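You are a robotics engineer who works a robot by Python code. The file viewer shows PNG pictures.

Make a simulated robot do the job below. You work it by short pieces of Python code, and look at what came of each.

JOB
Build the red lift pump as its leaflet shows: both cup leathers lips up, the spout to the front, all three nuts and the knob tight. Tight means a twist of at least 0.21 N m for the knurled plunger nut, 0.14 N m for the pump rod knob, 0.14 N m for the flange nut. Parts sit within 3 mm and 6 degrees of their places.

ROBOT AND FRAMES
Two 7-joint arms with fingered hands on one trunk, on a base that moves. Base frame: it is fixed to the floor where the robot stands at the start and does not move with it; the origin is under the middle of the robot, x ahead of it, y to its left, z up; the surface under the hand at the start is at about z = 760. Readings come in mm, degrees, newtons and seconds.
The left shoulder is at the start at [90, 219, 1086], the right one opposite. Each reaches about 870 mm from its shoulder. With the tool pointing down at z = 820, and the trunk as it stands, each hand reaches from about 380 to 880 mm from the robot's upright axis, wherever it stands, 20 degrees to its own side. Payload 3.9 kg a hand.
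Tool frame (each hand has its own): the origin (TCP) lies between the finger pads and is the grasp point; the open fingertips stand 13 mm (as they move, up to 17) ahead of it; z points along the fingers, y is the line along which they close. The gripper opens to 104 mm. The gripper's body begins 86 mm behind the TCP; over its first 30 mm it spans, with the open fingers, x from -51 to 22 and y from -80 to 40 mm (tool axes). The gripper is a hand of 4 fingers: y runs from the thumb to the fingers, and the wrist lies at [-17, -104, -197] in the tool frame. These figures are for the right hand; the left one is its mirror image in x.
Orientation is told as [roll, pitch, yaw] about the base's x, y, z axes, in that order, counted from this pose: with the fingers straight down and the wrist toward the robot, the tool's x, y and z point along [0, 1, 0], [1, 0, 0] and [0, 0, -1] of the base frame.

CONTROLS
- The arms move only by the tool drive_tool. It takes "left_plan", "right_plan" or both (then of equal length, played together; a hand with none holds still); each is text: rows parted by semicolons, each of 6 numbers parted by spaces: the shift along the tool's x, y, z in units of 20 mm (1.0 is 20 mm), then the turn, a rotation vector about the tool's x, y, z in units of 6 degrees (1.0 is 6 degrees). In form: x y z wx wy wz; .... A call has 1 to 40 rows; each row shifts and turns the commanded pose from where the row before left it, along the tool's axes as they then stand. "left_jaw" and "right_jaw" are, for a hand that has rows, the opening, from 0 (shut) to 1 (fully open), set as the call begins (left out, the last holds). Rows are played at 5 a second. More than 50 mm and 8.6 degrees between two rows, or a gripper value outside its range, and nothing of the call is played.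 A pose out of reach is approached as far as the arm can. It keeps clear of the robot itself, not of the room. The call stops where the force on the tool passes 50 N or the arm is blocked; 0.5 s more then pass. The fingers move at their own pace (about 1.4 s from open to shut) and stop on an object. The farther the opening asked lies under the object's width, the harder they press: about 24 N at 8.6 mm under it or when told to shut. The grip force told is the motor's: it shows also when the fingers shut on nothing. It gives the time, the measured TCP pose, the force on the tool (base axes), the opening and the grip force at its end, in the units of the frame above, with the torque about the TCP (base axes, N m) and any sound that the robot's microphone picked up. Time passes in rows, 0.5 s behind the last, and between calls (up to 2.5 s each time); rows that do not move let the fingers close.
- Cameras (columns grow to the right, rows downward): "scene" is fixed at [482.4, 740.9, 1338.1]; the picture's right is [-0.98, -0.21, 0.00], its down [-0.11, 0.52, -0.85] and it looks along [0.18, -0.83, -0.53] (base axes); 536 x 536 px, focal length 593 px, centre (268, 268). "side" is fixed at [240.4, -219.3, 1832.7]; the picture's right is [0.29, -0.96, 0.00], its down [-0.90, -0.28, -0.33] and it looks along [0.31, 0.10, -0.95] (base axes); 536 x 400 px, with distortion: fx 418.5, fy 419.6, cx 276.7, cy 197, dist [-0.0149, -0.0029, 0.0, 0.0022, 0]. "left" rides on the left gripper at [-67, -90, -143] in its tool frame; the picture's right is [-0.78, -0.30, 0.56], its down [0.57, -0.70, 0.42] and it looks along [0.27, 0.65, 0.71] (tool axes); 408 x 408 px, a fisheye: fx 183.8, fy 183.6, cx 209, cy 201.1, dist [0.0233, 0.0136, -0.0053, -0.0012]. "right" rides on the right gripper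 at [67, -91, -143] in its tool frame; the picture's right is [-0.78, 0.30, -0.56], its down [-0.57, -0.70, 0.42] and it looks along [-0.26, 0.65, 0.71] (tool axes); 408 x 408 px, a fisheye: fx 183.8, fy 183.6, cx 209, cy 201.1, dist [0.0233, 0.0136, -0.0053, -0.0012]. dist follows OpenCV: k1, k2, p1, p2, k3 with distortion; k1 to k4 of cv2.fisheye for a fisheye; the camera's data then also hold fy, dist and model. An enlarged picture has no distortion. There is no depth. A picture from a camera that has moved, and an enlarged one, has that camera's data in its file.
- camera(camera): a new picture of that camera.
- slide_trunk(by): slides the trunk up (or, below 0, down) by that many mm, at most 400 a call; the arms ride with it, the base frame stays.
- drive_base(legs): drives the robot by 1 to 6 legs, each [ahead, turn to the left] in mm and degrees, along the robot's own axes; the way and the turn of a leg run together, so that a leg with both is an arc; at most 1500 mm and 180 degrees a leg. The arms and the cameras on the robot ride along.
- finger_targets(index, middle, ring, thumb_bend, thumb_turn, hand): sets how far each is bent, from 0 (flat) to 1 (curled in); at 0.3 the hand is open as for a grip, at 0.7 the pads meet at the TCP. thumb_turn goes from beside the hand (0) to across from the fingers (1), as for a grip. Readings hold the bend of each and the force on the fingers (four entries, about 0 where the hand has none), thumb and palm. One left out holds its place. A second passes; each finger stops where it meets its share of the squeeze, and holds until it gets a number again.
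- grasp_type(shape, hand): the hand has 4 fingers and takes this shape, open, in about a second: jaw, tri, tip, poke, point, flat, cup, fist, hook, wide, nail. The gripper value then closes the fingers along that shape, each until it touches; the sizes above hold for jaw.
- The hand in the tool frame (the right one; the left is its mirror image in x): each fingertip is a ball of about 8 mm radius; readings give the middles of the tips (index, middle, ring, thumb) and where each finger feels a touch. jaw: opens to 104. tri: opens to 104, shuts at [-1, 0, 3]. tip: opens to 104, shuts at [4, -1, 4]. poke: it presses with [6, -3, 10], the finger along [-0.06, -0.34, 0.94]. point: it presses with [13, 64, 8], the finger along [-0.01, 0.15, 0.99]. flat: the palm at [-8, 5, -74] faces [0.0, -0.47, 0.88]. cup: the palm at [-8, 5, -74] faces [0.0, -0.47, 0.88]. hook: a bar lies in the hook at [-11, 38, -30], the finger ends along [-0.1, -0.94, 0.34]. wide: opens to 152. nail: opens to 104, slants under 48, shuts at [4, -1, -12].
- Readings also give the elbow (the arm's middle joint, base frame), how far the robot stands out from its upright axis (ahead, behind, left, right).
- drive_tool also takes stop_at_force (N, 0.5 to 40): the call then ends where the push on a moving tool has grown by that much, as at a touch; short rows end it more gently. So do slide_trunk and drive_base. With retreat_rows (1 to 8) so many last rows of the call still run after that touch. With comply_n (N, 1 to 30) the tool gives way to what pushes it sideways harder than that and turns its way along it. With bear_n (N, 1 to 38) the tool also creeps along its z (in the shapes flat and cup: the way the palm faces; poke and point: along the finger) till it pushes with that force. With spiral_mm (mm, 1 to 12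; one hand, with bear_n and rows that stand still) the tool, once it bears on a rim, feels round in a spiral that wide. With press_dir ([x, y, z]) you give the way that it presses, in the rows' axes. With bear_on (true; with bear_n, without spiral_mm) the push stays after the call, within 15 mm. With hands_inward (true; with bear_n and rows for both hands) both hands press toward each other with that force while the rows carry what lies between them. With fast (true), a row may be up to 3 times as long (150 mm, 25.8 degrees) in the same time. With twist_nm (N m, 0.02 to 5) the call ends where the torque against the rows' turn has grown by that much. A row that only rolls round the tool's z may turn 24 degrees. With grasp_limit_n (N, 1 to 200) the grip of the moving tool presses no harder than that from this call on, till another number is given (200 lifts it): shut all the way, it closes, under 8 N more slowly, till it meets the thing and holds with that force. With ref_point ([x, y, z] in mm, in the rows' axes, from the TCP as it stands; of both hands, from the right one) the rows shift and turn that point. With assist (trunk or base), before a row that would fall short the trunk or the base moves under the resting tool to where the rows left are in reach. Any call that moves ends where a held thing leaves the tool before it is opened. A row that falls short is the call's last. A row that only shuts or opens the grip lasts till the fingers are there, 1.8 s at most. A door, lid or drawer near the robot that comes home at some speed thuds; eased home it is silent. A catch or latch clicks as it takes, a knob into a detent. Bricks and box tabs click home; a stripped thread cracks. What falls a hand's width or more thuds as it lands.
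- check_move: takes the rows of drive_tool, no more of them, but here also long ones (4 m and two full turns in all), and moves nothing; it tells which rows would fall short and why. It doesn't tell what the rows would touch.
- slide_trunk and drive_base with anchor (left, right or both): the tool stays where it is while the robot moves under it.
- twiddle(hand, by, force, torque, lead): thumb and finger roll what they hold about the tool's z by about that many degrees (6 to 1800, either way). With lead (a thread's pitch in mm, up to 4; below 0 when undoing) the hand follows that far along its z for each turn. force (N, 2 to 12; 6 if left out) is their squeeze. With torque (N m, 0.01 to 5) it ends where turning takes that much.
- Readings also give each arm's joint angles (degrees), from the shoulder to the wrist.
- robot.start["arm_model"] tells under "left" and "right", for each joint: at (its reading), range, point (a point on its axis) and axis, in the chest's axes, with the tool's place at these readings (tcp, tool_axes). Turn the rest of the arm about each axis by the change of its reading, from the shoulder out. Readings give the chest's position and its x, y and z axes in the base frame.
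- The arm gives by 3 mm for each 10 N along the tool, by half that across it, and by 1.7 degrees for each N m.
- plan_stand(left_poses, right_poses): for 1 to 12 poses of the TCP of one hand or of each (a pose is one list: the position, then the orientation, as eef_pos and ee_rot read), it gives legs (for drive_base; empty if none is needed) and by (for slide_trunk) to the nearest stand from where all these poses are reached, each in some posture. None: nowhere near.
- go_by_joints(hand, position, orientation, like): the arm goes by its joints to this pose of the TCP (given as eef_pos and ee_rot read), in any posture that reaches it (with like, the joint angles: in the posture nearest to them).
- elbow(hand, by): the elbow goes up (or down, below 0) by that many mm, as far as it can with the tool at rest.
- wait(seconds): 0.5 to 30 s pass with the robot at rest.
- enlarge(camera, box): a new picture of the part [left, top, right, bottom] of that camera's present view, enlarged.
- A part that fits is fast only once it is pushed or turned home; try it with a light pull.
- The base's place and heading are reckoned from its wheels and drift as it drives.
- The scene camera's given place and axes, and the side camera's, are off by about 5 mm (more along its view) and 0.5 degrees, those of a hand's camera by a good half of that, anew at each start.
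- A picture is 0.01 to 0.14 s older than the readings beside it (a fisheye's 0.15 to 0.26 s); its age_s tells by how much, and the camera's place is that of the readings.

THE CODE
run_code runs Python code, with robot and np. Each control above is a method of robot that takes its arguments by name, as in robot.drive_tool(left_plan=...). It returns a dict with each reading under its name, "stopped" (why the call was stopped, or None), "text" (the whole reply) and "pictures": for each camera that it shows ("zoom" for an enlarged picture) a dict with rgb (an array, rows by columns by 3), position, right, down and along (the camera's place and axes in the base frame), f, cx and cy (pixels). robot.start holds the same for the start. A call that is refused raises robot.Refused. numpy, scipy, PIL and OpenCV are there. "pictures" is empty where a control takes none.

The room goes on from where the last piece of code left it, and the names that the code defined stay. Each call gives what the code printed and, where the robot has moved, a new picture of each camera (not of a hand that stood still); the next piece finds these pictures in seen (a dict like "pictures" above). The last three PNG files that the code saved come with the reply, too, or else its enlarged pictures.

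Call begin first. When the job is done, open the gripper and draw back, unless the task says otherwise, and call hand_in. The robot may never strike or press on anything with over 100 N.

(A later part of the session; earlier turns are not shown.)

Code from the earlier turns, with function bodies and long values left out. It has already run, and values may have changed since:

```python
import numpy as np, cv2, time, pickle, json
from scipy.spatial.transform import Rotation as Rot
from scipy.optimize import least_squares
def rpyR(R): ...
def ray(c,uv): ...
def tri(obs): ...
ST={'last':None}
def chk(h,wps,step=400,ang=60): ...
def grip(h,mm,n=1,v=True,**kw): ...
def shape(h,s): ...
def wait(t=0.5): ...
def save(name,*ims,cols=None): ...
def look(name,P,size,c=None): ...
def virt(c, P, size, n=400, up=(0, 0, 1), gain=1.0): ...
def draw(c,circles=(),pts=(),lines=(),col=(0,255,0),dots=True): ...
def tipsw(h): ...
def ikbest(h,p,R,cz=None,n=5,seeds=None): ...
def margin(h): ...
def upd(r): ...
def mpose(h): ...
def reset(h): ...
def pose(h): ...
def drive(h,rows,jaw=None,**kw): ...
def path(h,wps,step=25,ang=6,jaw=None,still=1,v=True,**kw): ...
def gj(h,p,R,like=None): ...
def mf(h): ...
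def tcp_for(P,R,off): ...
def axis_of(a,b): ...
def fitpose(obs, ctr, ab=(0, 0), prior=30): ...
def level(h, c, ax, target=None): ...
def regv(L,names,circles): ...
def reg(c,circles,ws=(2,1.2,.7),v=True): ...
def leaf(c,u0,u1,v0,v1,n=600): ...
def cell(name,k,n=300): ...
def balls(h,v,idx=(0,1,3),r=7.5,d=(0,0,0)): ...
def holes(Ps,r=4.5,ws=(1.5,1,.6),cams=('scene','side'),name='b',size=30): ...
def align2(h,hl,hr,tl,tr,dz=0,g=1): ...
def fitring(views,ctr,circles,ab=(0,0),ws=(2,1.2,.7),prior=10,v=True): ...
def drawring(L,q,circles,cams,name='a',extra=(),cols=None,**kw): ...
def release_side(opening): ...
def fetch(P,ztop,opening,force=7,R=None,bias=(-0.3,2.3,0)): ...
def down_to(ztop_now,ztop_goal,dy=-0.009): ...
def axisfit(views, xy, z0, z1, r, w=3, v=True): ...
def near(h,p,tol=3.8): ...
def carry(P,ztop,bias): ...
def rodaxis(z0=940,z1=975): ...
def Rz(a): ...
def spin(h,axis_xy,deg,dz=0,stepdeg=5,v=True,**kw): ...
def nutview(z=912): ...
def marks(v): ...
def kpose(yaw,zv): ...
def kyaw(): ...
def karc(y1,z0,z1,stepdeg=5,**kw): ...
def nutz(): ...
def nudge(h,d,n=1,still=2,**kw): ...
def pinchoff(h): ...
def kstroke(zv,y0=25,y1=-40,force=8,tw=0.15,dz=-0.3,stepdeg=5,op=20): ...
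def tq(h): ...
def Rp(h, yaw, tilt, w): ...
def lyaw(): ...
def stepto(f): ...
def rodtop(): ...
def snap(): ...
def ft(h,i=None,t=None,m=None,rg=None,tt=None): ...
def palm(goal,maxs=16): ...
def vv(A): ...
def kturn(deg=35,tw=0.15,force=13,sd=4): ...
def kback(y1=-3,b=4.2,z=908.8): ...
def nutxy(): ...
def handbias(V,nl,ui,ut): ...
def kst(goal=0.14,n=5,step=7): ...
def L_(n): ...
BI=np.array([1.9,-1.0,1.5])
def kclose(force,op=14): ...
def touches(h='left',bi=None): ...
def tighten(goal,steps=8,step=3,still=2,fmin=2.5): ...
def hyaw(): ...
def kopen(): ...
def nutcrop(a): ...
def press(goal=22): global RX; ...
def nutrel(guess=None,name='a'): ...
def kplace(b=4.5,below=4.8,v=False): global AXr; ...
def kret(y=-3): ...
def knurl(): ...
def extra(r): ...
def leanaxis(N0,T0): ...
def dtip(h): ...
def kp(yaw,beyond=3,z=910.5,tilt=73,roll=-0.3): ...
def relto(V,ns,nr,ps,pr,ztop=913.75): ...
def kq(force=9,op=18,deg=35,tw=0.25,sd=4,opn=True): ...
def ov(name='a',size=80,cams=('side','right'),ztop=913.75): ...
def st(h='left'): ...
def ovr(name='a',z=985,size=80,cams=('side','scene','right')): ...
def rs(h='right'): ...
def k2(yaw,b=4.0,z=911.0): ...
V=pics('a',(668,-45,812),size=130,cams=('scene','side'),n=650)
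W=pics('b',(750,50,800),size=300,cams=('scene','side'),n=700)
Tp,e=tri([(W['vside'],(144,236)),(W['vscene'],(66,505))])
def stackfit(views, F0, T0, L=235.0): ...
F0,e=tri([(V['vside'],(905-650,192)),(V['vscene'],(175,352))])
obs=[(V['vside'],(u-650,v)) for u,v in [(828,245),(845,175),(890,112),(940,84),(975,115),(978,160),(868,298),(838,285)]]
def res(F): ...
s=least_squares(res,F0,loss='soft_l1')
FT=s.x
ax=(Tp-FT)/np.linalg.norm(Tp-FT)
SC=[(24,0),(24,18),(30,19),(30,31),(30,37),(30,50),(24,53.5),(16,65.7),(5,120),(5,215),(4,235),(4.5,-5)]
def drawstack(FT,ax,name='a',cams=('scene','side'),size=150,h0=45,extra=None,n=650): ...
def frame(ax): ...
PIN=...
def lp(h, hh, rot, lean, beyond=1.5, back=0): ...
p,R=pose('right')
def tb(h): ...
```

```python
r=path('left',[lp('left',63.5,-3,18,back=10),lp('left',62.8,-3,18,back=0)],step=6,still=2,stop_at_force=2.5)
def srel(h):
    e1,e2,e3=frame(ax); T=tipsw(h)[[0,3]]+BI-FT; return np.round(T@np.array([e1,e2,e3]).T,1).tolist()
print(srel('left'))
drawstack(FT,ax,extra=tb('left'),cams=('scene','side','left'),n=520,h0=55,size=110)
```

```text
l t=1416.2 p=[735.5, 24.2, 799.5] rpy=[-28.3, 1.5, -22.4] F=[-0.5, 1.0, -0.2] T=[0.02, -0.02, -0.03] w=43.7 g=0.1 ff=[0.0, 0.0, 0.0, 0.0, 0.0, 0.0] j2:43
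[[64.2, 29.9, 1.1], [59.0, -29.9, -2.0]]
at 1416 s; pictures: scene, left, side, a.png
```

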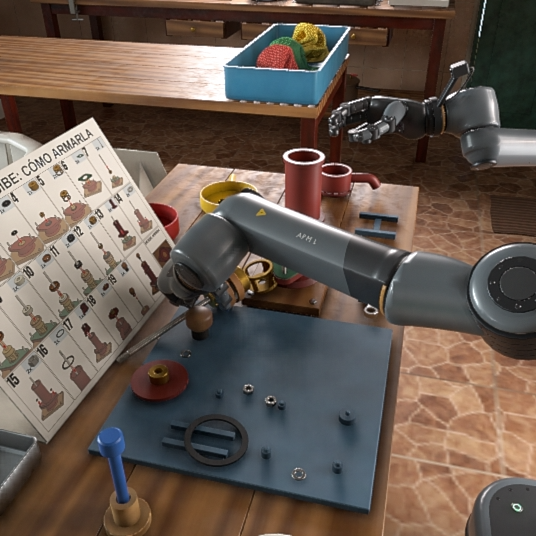

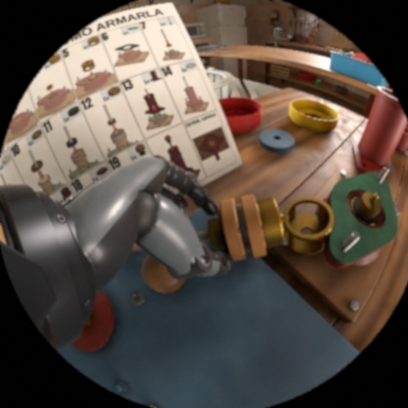

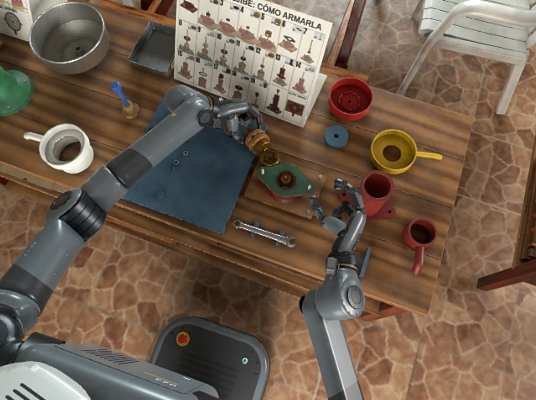

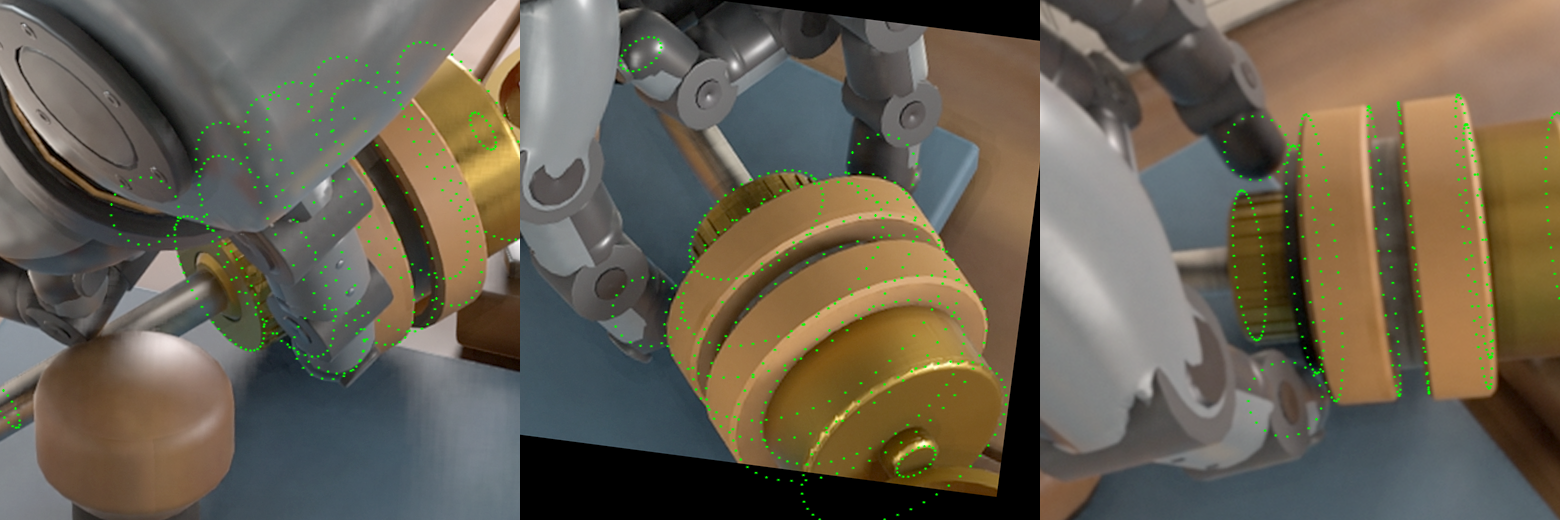

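```python
def ls(h='left'):
    r=ST['last']; print(f"{h[0]} t={r['clock']} d={dtip(h)} g={r[h+'_finger_force']} ff={r[h+'_finger forces']} F={r.get(h+'_mean force')} T={r[h+'_torque']} rel={srel(h)} {margin(h)} {r['stopped'] or ''}")
grip('left',18,n=5,v=False,grasp_limit_n=6); ls()
wait(1); ls()
grip('left',18,n=3,v=False,grasp_limit_n=11); ls()
for i in range(3): wait(1); ls()
print(ST['last']['left_touch'],ST['last']['left_fingertips'])
drawstack(FT,ax,extra=tb('left'),cams=('scene','side','left'),n=520,h0=55,size=110)
```

```text
l t=1418.1 d=36.9 g=5.9 ff=[5.7, 0.0, 0.0, 0.0, 5.4, 0.1] F=[0.21, 0.46, 2.79] T=[-0.01, 0.01, 0.02] rel=[[63.0, 19.2, 0.8], [61.3, -17.5, -2.1]] j2:44 
l t=1419.1 d=36.9 g=6.1 ff=[5.8, 0.0, 0.0, 0.1, 5.4, 0.0] F=[0.2, 0.04, 3.56] T=[-0.04, 0.01, 0.0] rel=[[63.0, 19.2, 0.8], [61.3, -17.5, -2.1]] j2:44 
l t=1419.8 d=38.2 g=10.9 ff=[10.4, 0.0, 0.1, 0.1, 10.0, 0.1] F=[0.08, 0.05, 3.34] T=[-0.02, -0.02, 0.05] rel=[[63.0, 19.2, 0.8], [62.3, -18.9, -0.3]] j2:44 
l t=1420.8 d=38.2 g=10.6 ff=[10.3, 0.0, 0.0, 0.0, 10.0, 0.0] F=[0.17, 0.31, 3.67] T=[-0.03, -0.01, 0.02] rel=[[63.0, 19.2, 0.8], [62.3, -18.9, -0.3]] j2:44 
l t=1421.8 d=38.2 g=11.1 ff=[10.5, 0.0, 0.0, 0.0, 9.9, 0.0] F=[-0.07, 0.26, 3.22] T=[-0.01, 0.01, 0.05] rel=[[63.0, 19.2, 0.8], [62.3, -18.9, -0.3]] j2:44 
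l t=1422.8 d=38.2 g=10.7 ff=[10.3, 0.0, 0.0, 0.0, 10.0, 0.1] F=[0.08, 0.24, 3.42] T=[-0.01, 0.03, 0.01] rel=[[63.0, 19.2, 0.8], [62.3, -18.9, -0.3]] j2:44 
[[-6.9, 13.5, 5.0], None, None, [0.3, -14.3, 3.7]] [[-8.1, 18.1, 3.3], [10.8, -2.1, -56.7], [30.1, -4.4, -64.4], [0.1, -19.1, 1.2]]
at 1423 s; pictures: scene, left, side, a.png
```

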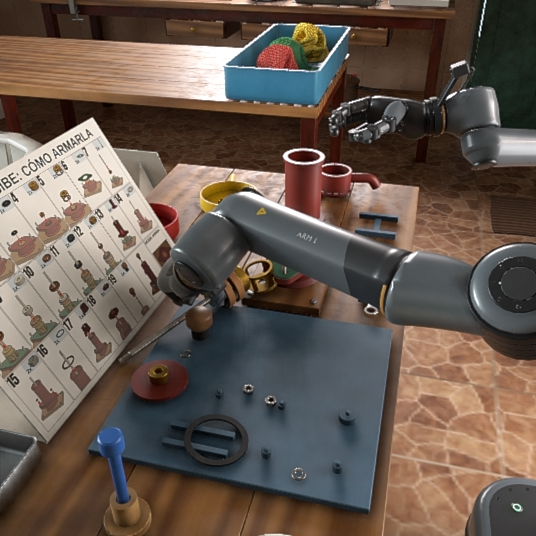

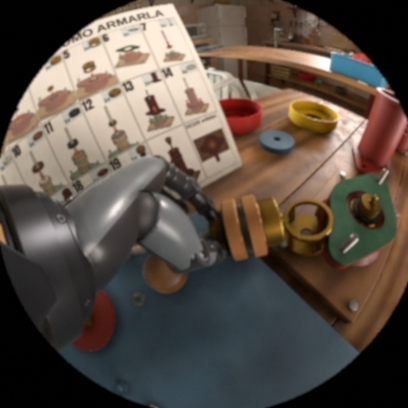

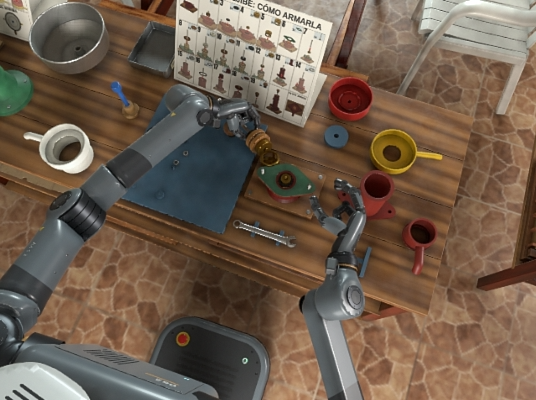

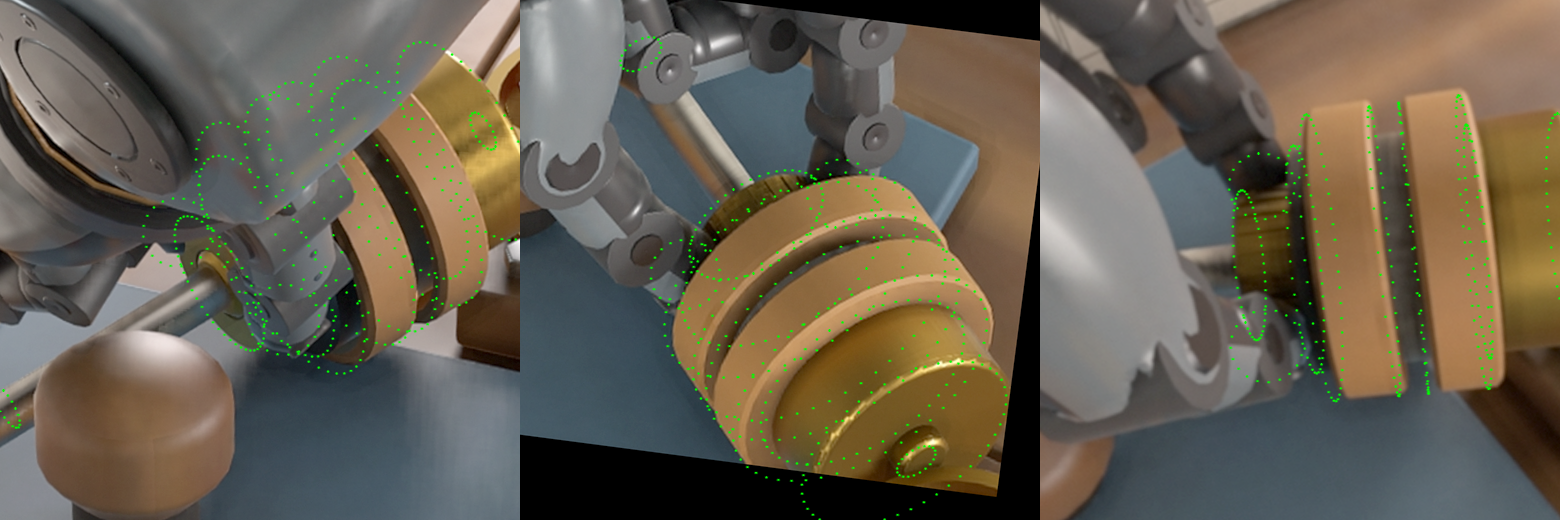

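```python
e1,e2,e3=frame(ax); FT=FT+e2*0.8-e1*0.5
shape('right','tip'); grip('right',62,n=2,v=False,grasp_limit_n=10)
gj('right',*lp('right',4,-12,-22,back=90),like=[48,8,-50,65,-5,-82,102])
r=path('right',[lp('right',6,-12,-22,back=32)],step=12,still=2,stop_at_force=3)
ls('left'); ls('right')
drawstack(FT,ax,extra=tb('right'),cams=('scene','side','right'),n=520,h0=15,size=170)
```

```text
r t=1427.7 p=[670.6, -36.3, 895.6] rpy=[14.1, -10.7, -43.8] F=[-0.2, 0.0, 0.2] T=[0.0, -0.03, 0.0] w=62.0 g=0.2 ff=[0.0, 0.0, 0.0, 0.0, 0.1, 0.0] j6:18
   q [46.2, 11.5, -44.8, 84.3, -8.0, -97.5, 94.9] elbow [303.6, -227.4, 943.9]
  >> right hand out of reach, approached as far as the arm can: row 4 (row 4: the arm would meet the other arm; short by 4.0 mm and 0.0 degrees)
r t=1429.9 p=[683.5, -32.1, 854.3] rpy=[14.2, -10.8, -43.9] F=[-0.4, -0.3, 0.8] T=[-0.03, 0.01, -0.01] w=62.0 g=0.1 ff=[0.0, 0.1, 0.0, 0.1, 0.1, 0.1] j6:23
l t=1429.9 d=37.1 g=11.0 ff=[11.0, 0.0, 0.0, 0.1, 10.3, 0.0] F=[-0.07, 0.14, 3.41] T=[-0.02, 0.04, -0.02] rel=[[62.5, 17.6, 0.4], [62.0, -19.4, -2.1]] j2:43 
r t=1429.9 d=78.9 g=0.1 ff=[0.0, 0.1, 0.0, 0.1, 0.1, 0.1] F=[-0.13, 0.07, 0.06] T=[-0.03, 0.01, -0.01] rel=[[-12.6, 28.8, 49.5], [-10.0, -48.6, 34.2]] j6:23
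at 1430 s; pictures: scene, right, side, a.png
```

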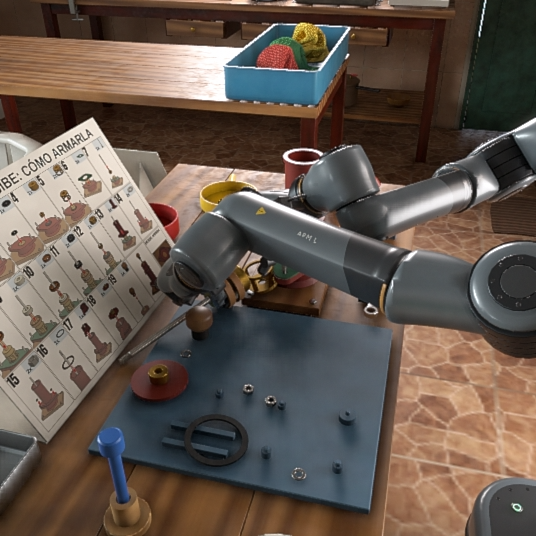

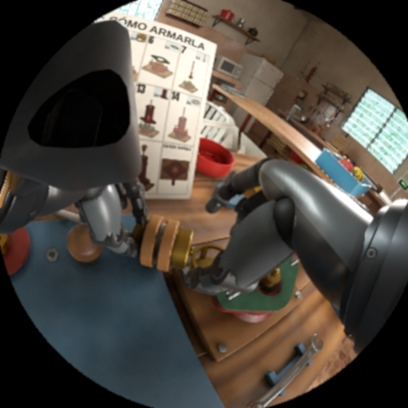

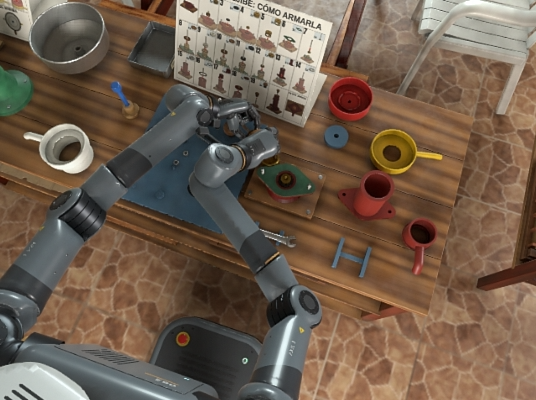

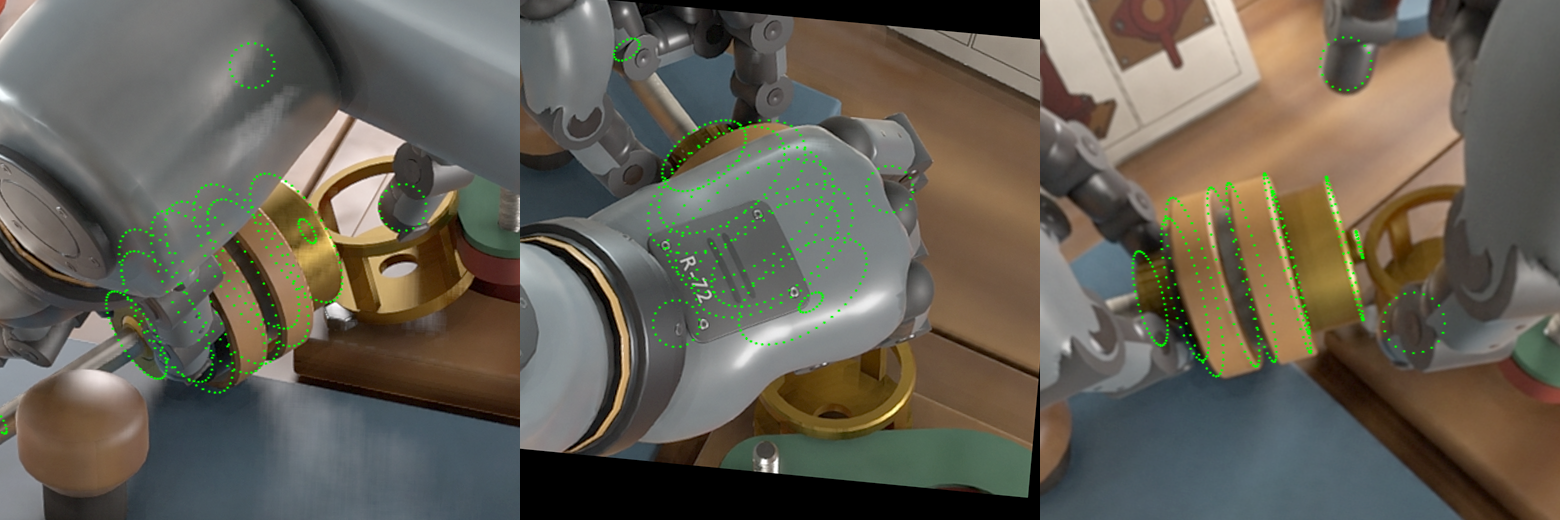

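```python
reset('right')
path('right',[lp('right',4,-12,-22,back=70)],step=15,still=1,v=False)
import io,contextlib
for lean in (-22,-30,-36):
    for rot in (0,10,20,30,40):
        f=io.StringIO()
        with contextlib.redirect_stdout(f):
            o=chk('right',[lp('right',6,rot,lean,back=70),lp('right',7,rot,lean,back=30),lp('right',7,rot,lean,back=0)])
        print(lean,rot,(f.getvalue().strip() or str(o))[:200])
```

```text
-22 0 right hand would fall short: row 3 (row 3: the arm would meet the other arm; short by 19.0 mm and 0.0 degrees; the last pose is in reach with the trunk moved by -50.0 mm; with assist the robot looks f
-22 10 every row is in reach
right fingertips at the last pose, as now bent (base frame): [[731.0, -47.0, 800.0], [687.0, -43.0, 852.0], [670.0, -54.0, 857.0], [671.0, 3.0, 814.0]]
-22 20 every row is in reach
right fingertips at the last pose, as now bent (base frame): [[728.0, -47.0, 794.0], [693.0, -47.0, 852.0], [676.0, -59.0, 858.0], [674.0, 3.0, 820.0]]
-22 30 every row is in reach
right fingertips at the last pose, as now bent (base frame): [[725.0, -46.0, 788.0], [698.0, -52.0, 850.0], [682.0, -63.0, 857.0], [677.0, 2.0, 827.0]]
-22 40 every row is in reach
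right fingertips at the last pose, as now bent (base frame): [[722.0, -44.0, 783.0], [703.0, -56.0, 847.0], [688.0, -68.0, 855.0], [680.0, 1.0, 833.0]]
-30 0 every row is in reach
right fingertips at the last pose, as now bent (base frame): [[732.0, -46.0, 806.0], [678.0, -44.0, 848.0], [660.0, -56.0, 849.0], [670.0, 3.0, 807.0]]
-30 10 every row is in reach
right fingertips at the last pose, as now bent (base frame): [[731.0, -47.0, 800.0], [683.0, -48.0, 848.0], [665.0, -59.0, 851.0], [671.0, 3.0, 814.0]]
-30 20 every row is in reach
right fingertips at the last pose, as now bent (base frame): [[728.0, -47.0, 794.0], [688.0, -51.0, 848.0], [670.0, -62.0, 852.0], [674.0, 3.0, 821.0]]
-30 30 every row is in reach
right fingertips at the last pose, as now bent (base frame): [[725.0, -46.0, 788.0], [692.0, -55.0, 847.0], [675.0, -66.0, 852.0], [677.0, 2.0, 827.0]]
-30 40 every row is in reach
right fingertips at the last pose, as now bent (base frame): [[722.0, -44.0, 783.0], [697.0, -59.0, 844.0], [680.0, -70.0, 850.0], [681.0, 1.0, 833.0]]
-36 0 every row is in reach
right fingertips at the last pose, as now bent (base frame): [[732.0, -46.0, 806.0], [675.0, -47.0, 844.0], [658.0, -59.0, 843.0], [670.0, 2.0, 807.0]]
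-36 10 every row is in reach
right fingertips at the last pose, as now bent (base frame): [[731.0, -47.0, 800.0], [680.0, -51.0, 845.0], [662.0, -62.0, 845.0], [671.0, 3.0, 814.0]]
-36 20 every row is in reach
right fingertips at the last pose, as now bent (base frame): [[728.0, -46.0, 794.0], [684.0, -54.0, 845.0], [666.0, -64.0, 847.0], [674.0, 3.0, 821.0]]
-36 30 every row is in reach
right fingertips at the last pose, as now bent (base frame): [[725.0, -46.0, 788.0], [688.0, -57.0, 844.0], [670.0, -67.0, 847.0], [677.0, 2.0, 827.0]]
-36 40 every row is in reach
right fingertips at the last pose, as now bent (base frame): [[722.0, -44.0, 783.0], [692.0, -60.0, 842.0], [675.0, -70.0, 846.0], [681.0, 0.0, 833.0]]
at 1431 s; pictures: scene, right, side
```

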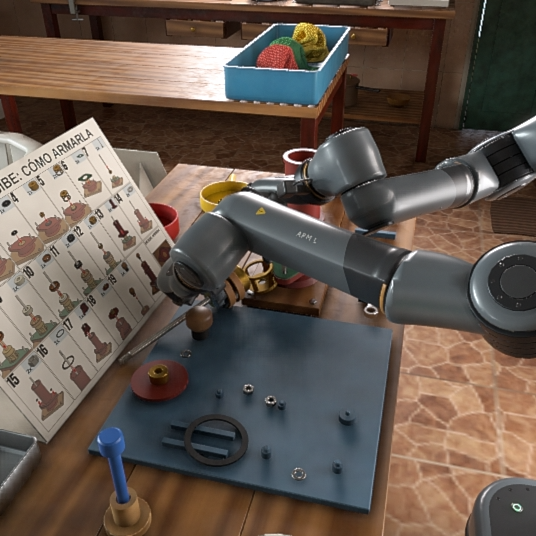

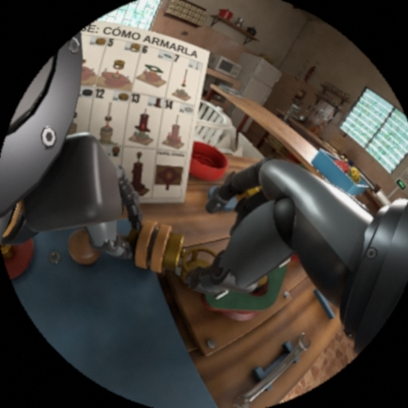

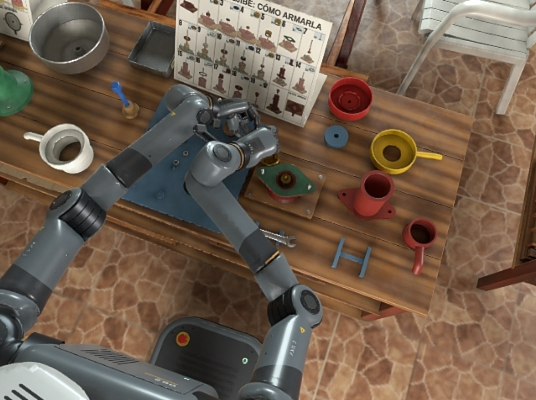

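```python
LN=-24
path('right',[lp('right',6,10,LN,back=65)],step=15,ang=5,still=1,v=False)
r=path('right',[lp('right',7,10,LN,back=25),lp('right',7,10,LN,beyond=2.5,back=0)],step=8,still=2,stop_at_force=2.5)
ls('left'); ls('right')
drawstack(FT,ax,extra=tb('right'),cams=('left','side','right'),n=520,h0=15,size=140)
```

```text
r t=1435.5 p=[696.4, -27.7, 807.6] rpy=[12.4, 11.2, -47.7] F=[0.6, 0.4, 0.4] T=[0.01, 0.04, -0.03] w=62.0 g=0.1 ff=[0.0, 0.0, 0.0, 0.1, 0.0, 0.0] j6:27
l t=1435.5 d=37.1 g=10.6 ff=[10.9, 0.0, 0.1, 0.0, 10.4, 0.1] F=[0.92, 0.41, 3.75] T=[0.0, 0.01, 0.02] rel=[[62.5, 17.6, 0.4], [62.0, -19.4, -2.1]] j2:43 
r t=1435.5 d=78.9 g=0.1 ff=[0.0, 0.0, 0.0, 0.1, 0.0, 0.0] F=[0.2, -0.46, -0.19] T=[0.01, 0.04, -0.03] rel=[[6.7, 36.5, -9.3], [9.3, -40.9, 5.9]] j6:27
at 1435 s; pictures: scene, right, side, a.png
```

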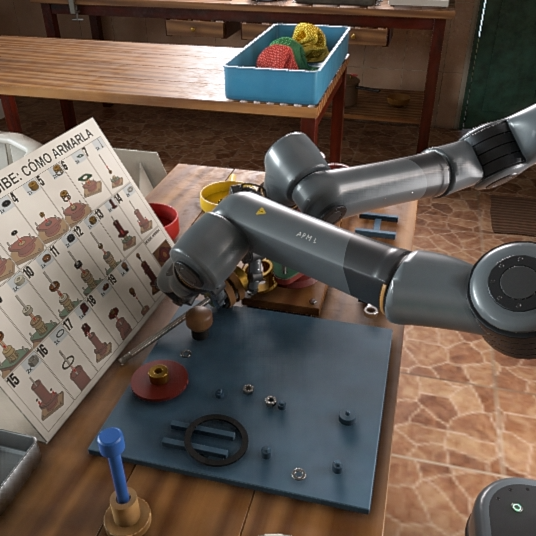

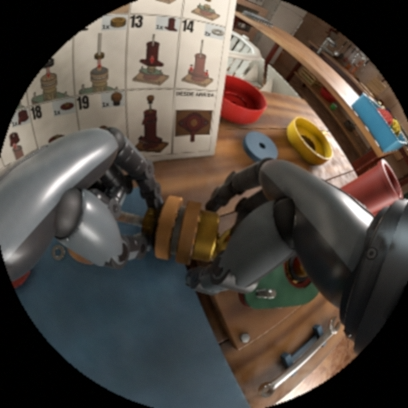

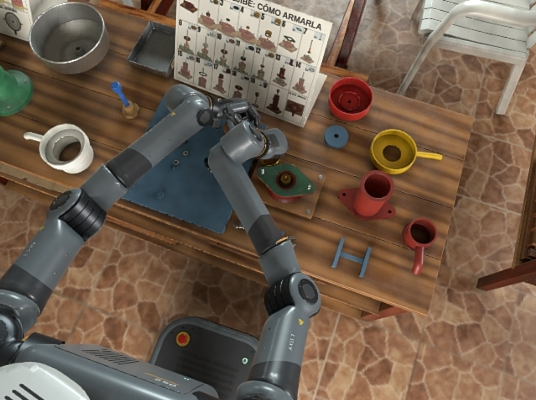

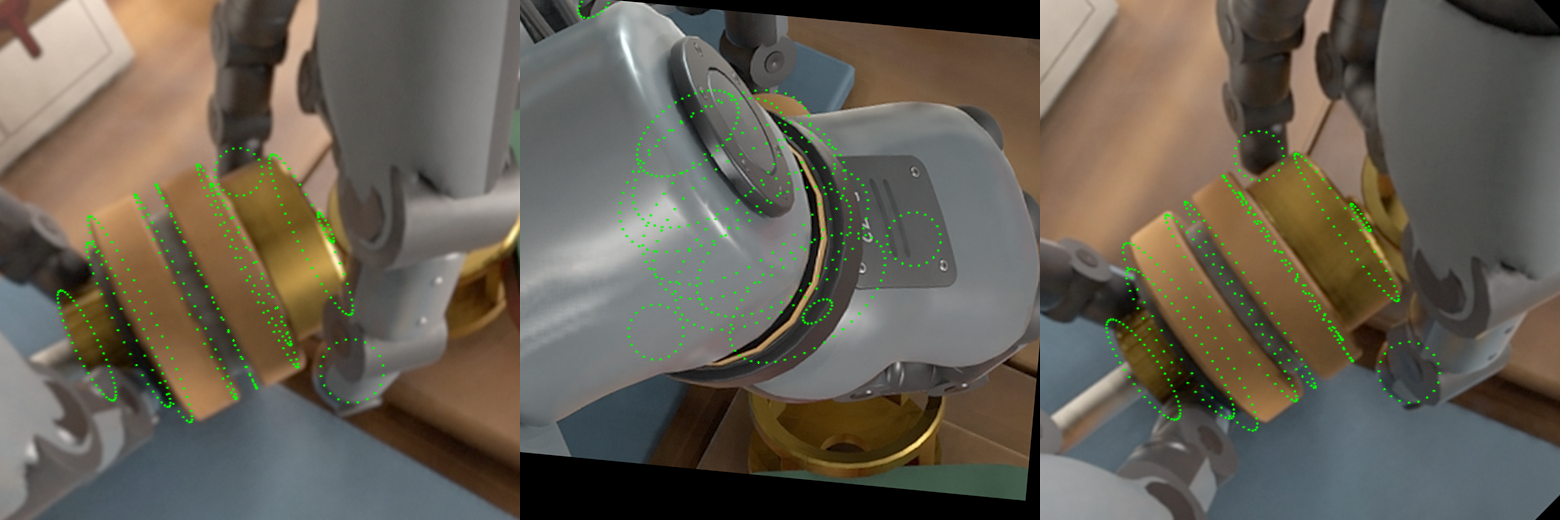

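```python
nudge('right',e2*2.2-e1*1.2,n=1,still=1)
grip('right',38,n=5,v=False,grasp_limit_n=6); ls('left'); ls('right')
grip('right',36,n=3,v=False,grasp_limit_n=9); ls('left'); ls('right')
wait(1); ls('left'); ls('right')
drawstack(FT,ax,extra=tb('right'),cams=('left','right'),n=600,h0=30,size=120)
```

```text
l t=1437.7 d=37.1 g=11.0 ff=[10.4, 0.1, 0.1, 0.0, 10.7, 0.0] F=[-0.26, 0.54, 4.34] T=[0.0, -0.02, 0.01] rel=[[62.5, 17.6, 0.4], [62.0, -19.4, -2.1]] j2:43 
r t=1437.7 d=59.9 g=6.0 ff=[5.9, 0.0, 0.0, 0.1, 4.4, 0.1] F=[0.9, -0.61, -0.22] T=[0.0, 0.06, -0.03] rel=[[6.3, 29.8, -7.0], [7.1, -29.3, 3.3]] j6:27 
l t=1438.5 d=37.1 g=11.4 ff=[10.3, 0.0, 0.0, 0.1, 10.7, 0.0] F=[-0.55, 0.35, 4.45] T=[-0.04, 0.04, -0.01] rel=[[62.5, 17.6, 0.4], [62.0, -19.4, -2.1]] j2:43 
r t=1438.5 d=59.9 g=9.4 ff=[8.0, 0.0, 0.0, 0.0, 6.5, 0.0] F=[0.82, -0.79, -0.23] T=[0.01, 0.07, -0.03] rel=[[6.3, 29.8, -7.0], [7.1, -29.3, 3.3]] j6:27 
l t=1439.5 d=37.1 g=10.9 ff=[10.5, 0.1, 0.1, 0.1, 10.7, 0.1] F=[-0.6, 0.17, 4.32] T=[-0.04, 0.02, 0.0] rel=[[62.5, 17.6, 0.4], [62.0, -19.4, -2.1]] j2:43 
r t=1439.5 d=59.9 g=9.0 ff=[7.9, 0.1, 0.0, 0.0, 6.6, 0.1] F=[1.0, -0.92, 0.14] T=[-0.01, 0.0, -0.04] rel=[[6.3, 29.8, -7.0], [7.1, -29.3, 3.3]] j6:27
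at 1440 s; pictures: scene, right, side, a.png
```

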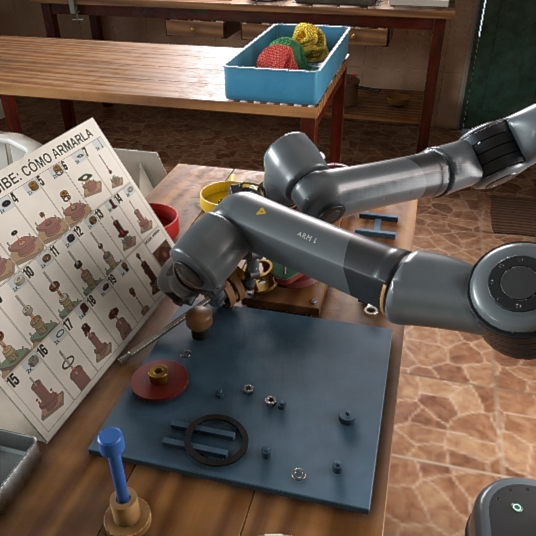

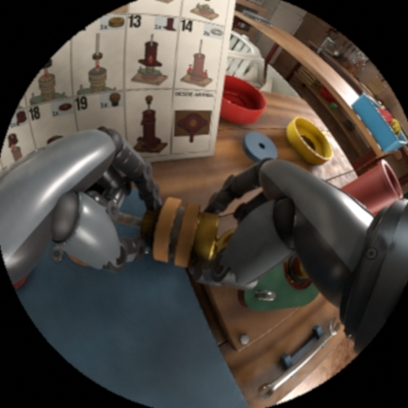

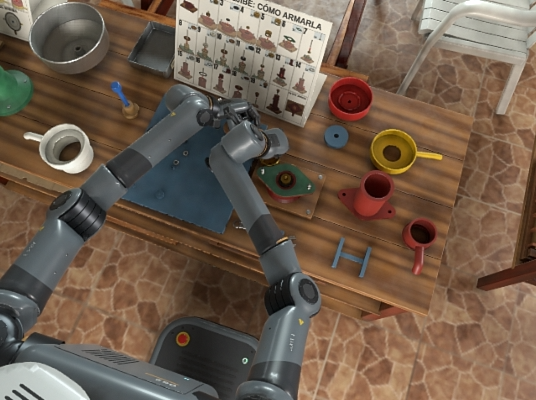

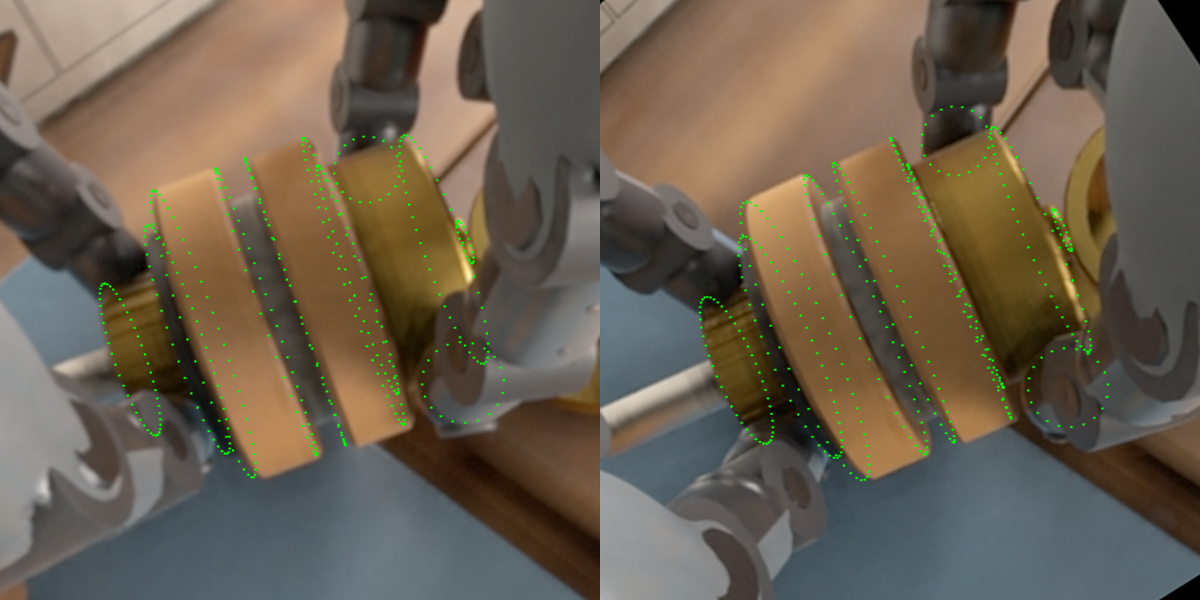

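```python
def axT(h):
    r=ST['last']; F=np.array(r.get(h+'_mean force') or r[h+'_contact_force']); d=(mpose(h)[0]+BI-FT)/1000
    return float((np.array(r[h+'_torque'])+np.cross(d,F))@e1)
def turn(h,deg,stepdeg=3,still=2,**kw):
    p,R=pose(h); c=FT-BI; n=max(1,int(np.ceil(abs(deg)/stepdeg)))
    wps=[]
    for i in range(1,n+1):
        Q=Rot.from_rotvec(e1*np.radians(deg*i/n)).as_matrix(); wps.append((c+Q@(p-c),Q@R))
    return path(h,wps,step=40,ang=8.5,v=False,still=still,**kw)
def rrot():
    M=pose('right')[1]@lp('right',7,0,LN)[1].T; return np.degrees(Rot.from_matrix(M).as_rotvec()@e1)
def two():
    r=ST['last']; print(f"rot={rrot():.0f} TL={axT('left'):.3f} TR={axT('right'):.3f} | L d={dtip('left')} {r['left_finger forces'][0::4]} F={np.round(r['left_mean force'],1)} | R d={dtip('right')} {r['right_finger forces']} F={np.round(r['right_mean force'],1)} {margin('right')} {r['stopped'] or ''}")
def kn(): 
    P=FT+e1*58; return virt(look('left',P,50),P,50,350,gain=1.6)['rgb']
ims=[kn()]; two()
for i in range(5):
    r=turn('right',6); two()
    if r['stopped'] or abs(axT('right'))>0.3 or ST['last']['left_finger forces'][0]<5 or ST['last']['right_finger forces'][0]<3: break
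ims.append(kn()); save('b',*ims)
drawstack(FT,ax,extra=tb('right'),cams=('left','right'),n=600,h0=30,size=120)
```

```text
rot=10 TL=-0.008 TR=0.000 | L d=37.1 [10.5, 10.7] F=[-0.6  0.2  4.3] | R d=59.9 [7.9, 0.1, 0.0, 0.0, 6.6, 0.1] F=[ 1.  -0.9  0.1] j6:27 
rot=16 TL=0.026 TR=-0.101 | L d=37.2 [10.6, 10.6] F=[-0.8 -0.4  4.8] | R d=59.6 [8.0, 0.0, 0.0, 0.0, 6.6, 0.0] F=[ 1.8 -1.2 -0.4] j6:26 
rot=22 TL=0.007 TR=-0.099 | L d=38.1 [10.9, 10.7] F=[ 0.6 -0.1  4.1] | R d=59.6 [8.4, 0.0, 0.0, 0.1, 7.0, 0.0] F=[ 1.  -1.2  0.4] j6:26 
rot=28 TL=0.029 TR=-0.079 | L d=38.1 [11.0, 10.6] F=[0.2 0.5 4.5] | R d=59.6 [8.8, 0.0, 0.0, 0.0, 7.0, 0.0] F=[ 1.3 -1.8  0.1] j6:25 
rot=34 TL=0.040 TR=-0.129 | L d=38.1 [11.0, 11.0] F=[-0.2 -0.4  4.1] | R d=59.6 [8.6, 0.1, 0.1, 0.0, 7.1, 0.0] F=[ 1.3 -1.3  0. ] j6:25 
rot=40 TL=0.054 TR=-0.091 | L d=38.1 [10.8, 11.1] F=[-0.1 -0.2  4.3] | R d=59.6 [8.4, 0.0, 0.0, 0.0, 7.0, 0.0] F=[ 0.4 -1.3  0.1] j6:27
at 1444 s; pictures: scene, right, side, b.png, a.png
```

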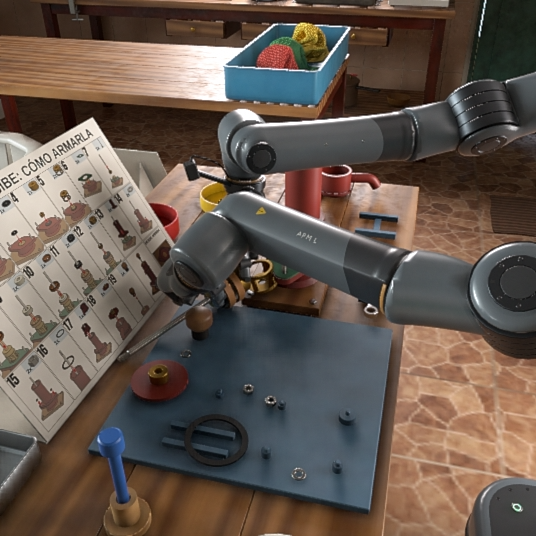

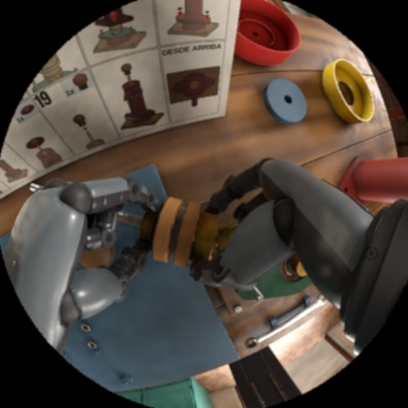

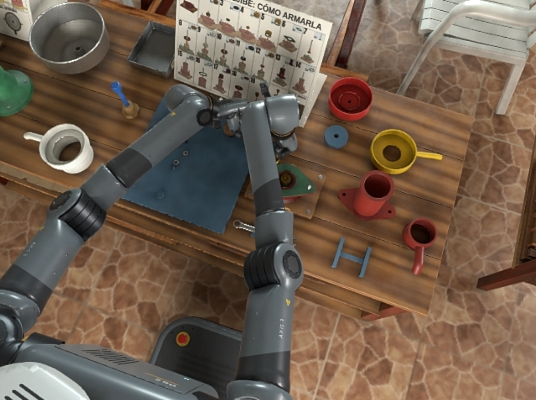

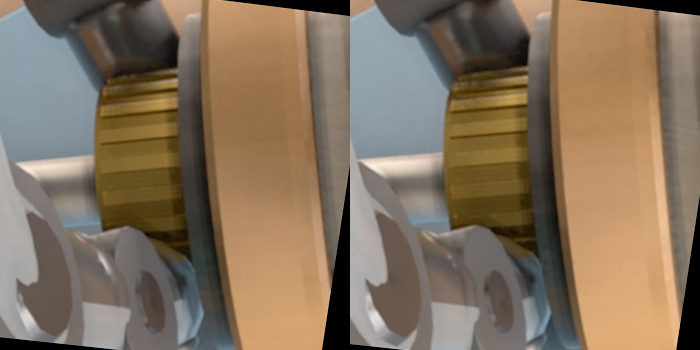

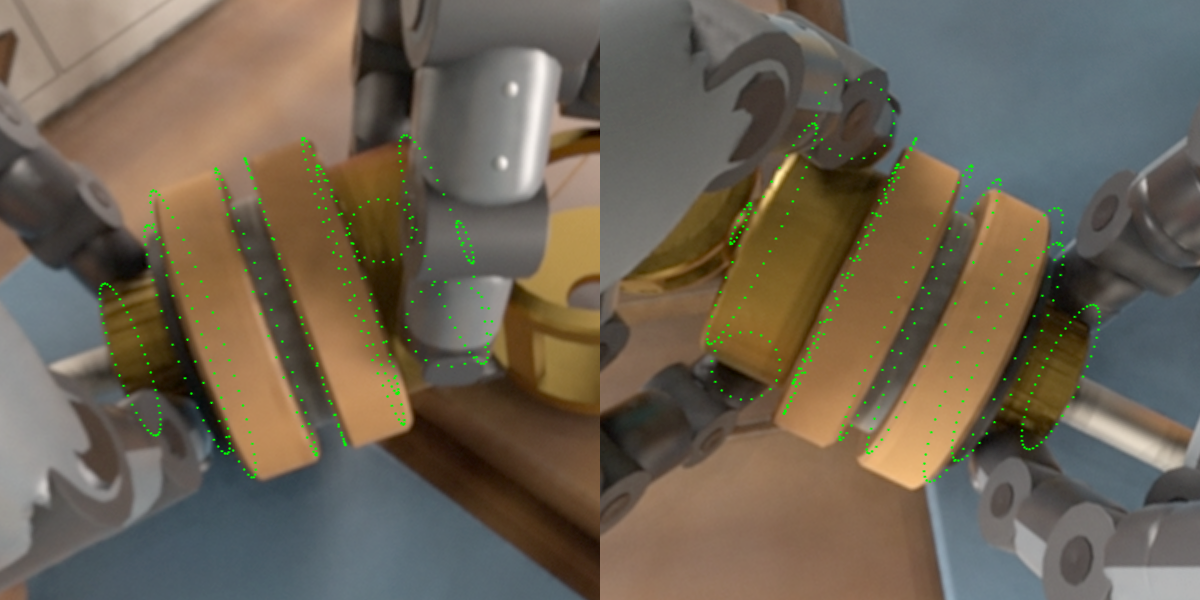

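```python
def ok2():
    r=ST['last']; return (not r['stopped']) and r['left_finger forces'][0]>5 and r['left_finger forces'][4]>5 and dtip('left')>34.5 and np.linalg.norm(r['left_mean force'])<9
def cycle(force=9,goal=0.3,st=10,end=40):
    grip('right',59,n=3,v=False); 
    if not ok2(): two(); return 'bad'
    turn('right',10-rrot(),stepdeg=6,still=1)
    grip('right',36,n=5,v=False,grasp_limit_n=force); two()
    if not ok2() or dtip('right')<56: return 'bad'
    while rrot()<end-2:
        turn('right',min(st,end-rrot()),stepdeg=3.4); two()
        if not ok2() or dtip('right')<56: return 'bad'
        if axT('left')>goal: return 'goal'
    return 'more'
for k in range(3):
    res_=cycle(goal=0.15); print(res_); ims.append(kn())
    if res_!='more': break
save('b',*ims[-4:])
```

```text
rot=10 TL=-0.011 TR=0.007 | L d=34.8 [10.1, 9.8] F=[0.1 0.3 4.1] | R d=58.9 [8.3, 0.0, 0.1, 0.0, 7.7, 0.1] F=[ 0.8 -0.2 -0.2] j6:27 
rot=20 TL=0.030 TR=-0.080 | L d=34.8 [9.6, 10.6] F=[-0.   0.6  4.8] | R d=58.9 [9.4, 0.0, 0.0, 0.0, 7.9, 0.0] F=[ 0.7 -0.9  0.1] j6:26 
rot=30 TL=0.015 TR=-0.123 | L d=33.8 [10.3, 9.9] F=[ 0.3 -0.3  3.8] | R d=59.1 [9.6, 0.1, 0.1, 0.1, 8.6, 0.0] F=[ 1.4 -0.9  1. ] j6:25 
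bad
at 1452 s; pictures: scene, right, side, b.png
```

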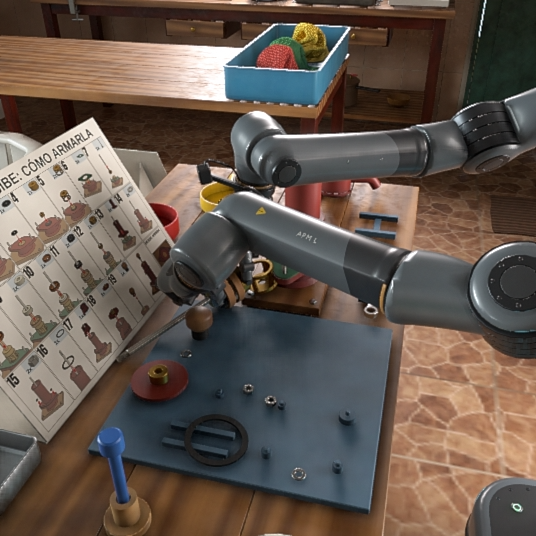

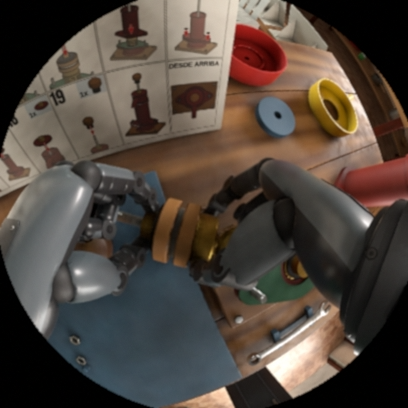

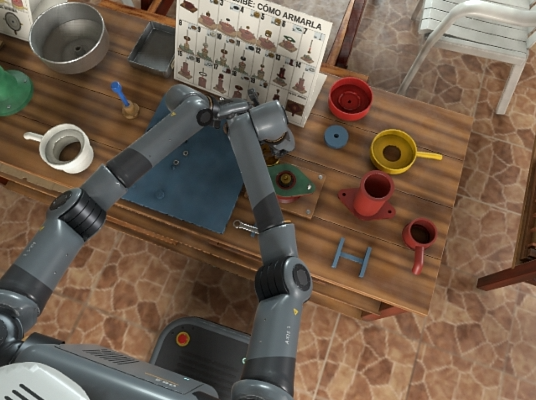

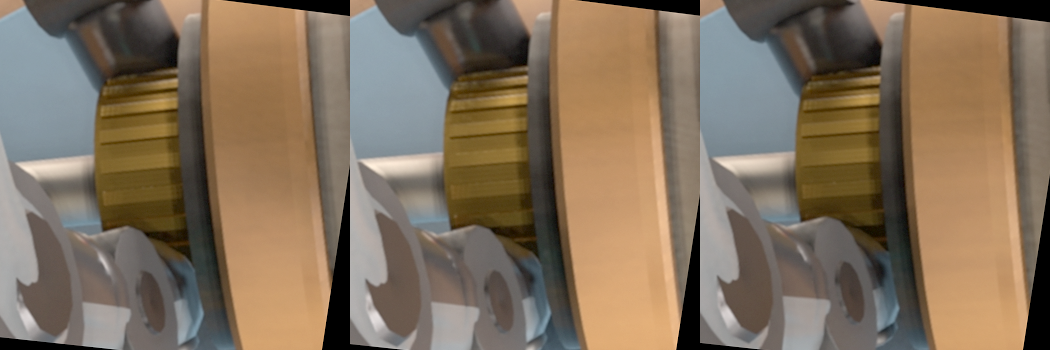

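```python
r=ST['last']; print(r['left_gripper_width'],r['left_fingertips'],r['left_touch'],r['left_bend'],mpose('left')[0]-pose('left')[0])
grip('left',38,n=3,v=False); wait(0.5); ls('left'); ls('right')
drawstack(FT,ax,extra=tb('left'),cams=('left','right'),n=600,h0=55,size=90,name='b')
path('left',[lp('left',62.5,-3,18,beyond=4.0)],still=2,v=False,stop_at_force=3)
grip('left',18,n=5,v=False,grasp_limit_n=9); ls('left'); r=ST['last']; print(r['left_gripper_width'],r['left_fingertips'],r['left_touch'],r['left_bend'])
drawstack(FT,ax,extra=tb('left'),cams=('left','right'),n=600,h0=55,size=90)
```

```text
22.5 [[-8.1, 16.2, 2.5], [10.8, -2.1, -56.7], [30.1, -4.4, -64.4], [-0.1, -16.6, 2.4]] [[-6.8, 14.1, 4.4], None, None, [-0.6, -14.0, 2.7]] [0.64, 1.0, 1.0, 0.62, 1.0] [ 0.86 -0.56  2.5 ]
l t=1455.2 d=52.8 g=0.2 ff=[0.0, 0.0, 0.0, 0.0, 0.0, 0.1] F=[0.41, 0.94, -0.3] T=[0.03, -0.01, -0.05] rel=[[64.5, 25.4, 0.2], [61.1, -27.2, -2.5]] j2:43 
r t=1455.2 d=59.1 g=9.2 ff=[9.3, 0.0, 0.1, 0.0, 8.5, 0.0] F=[0.02, -2.21, 0.8] T=[-0.03, -0.05, -0.01] rel=[[6.1, 25.8, -16.3], [6.2, -24.9, 14.0]] j6:25 
  >> stopped in row 3 (left hand): the force on the tool changed by as much as was asked; the commanded pose now lies on the row's line, as far along as the tool got
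l t=1458.5 d=40.0 g=9.1 ff=[8.8, 0.1, 0.1, 0.1, 8.8, 0.0] F=[0.33, 1.14, 2.9] T=[-0.02, 0.02, 0.02] rel=[[62.7, 19.3, 0.4], [62.9, -20.7, -1.7]] j2:43 
23.5 [[-8.7, 17.4, 4.6], [10.8, -4.6, -50.8], [28.8, -7.0, -58.3], [0.9, -21.4, 3.0]] [[-6.9, 13.9, 5.2], None, None, [-0.1, -16.1, 5.1]] [0.61, 0.96, 0.98, 0.61, 1.0]
at 1458 s; pictures: scene, side, b.png, a.png
```

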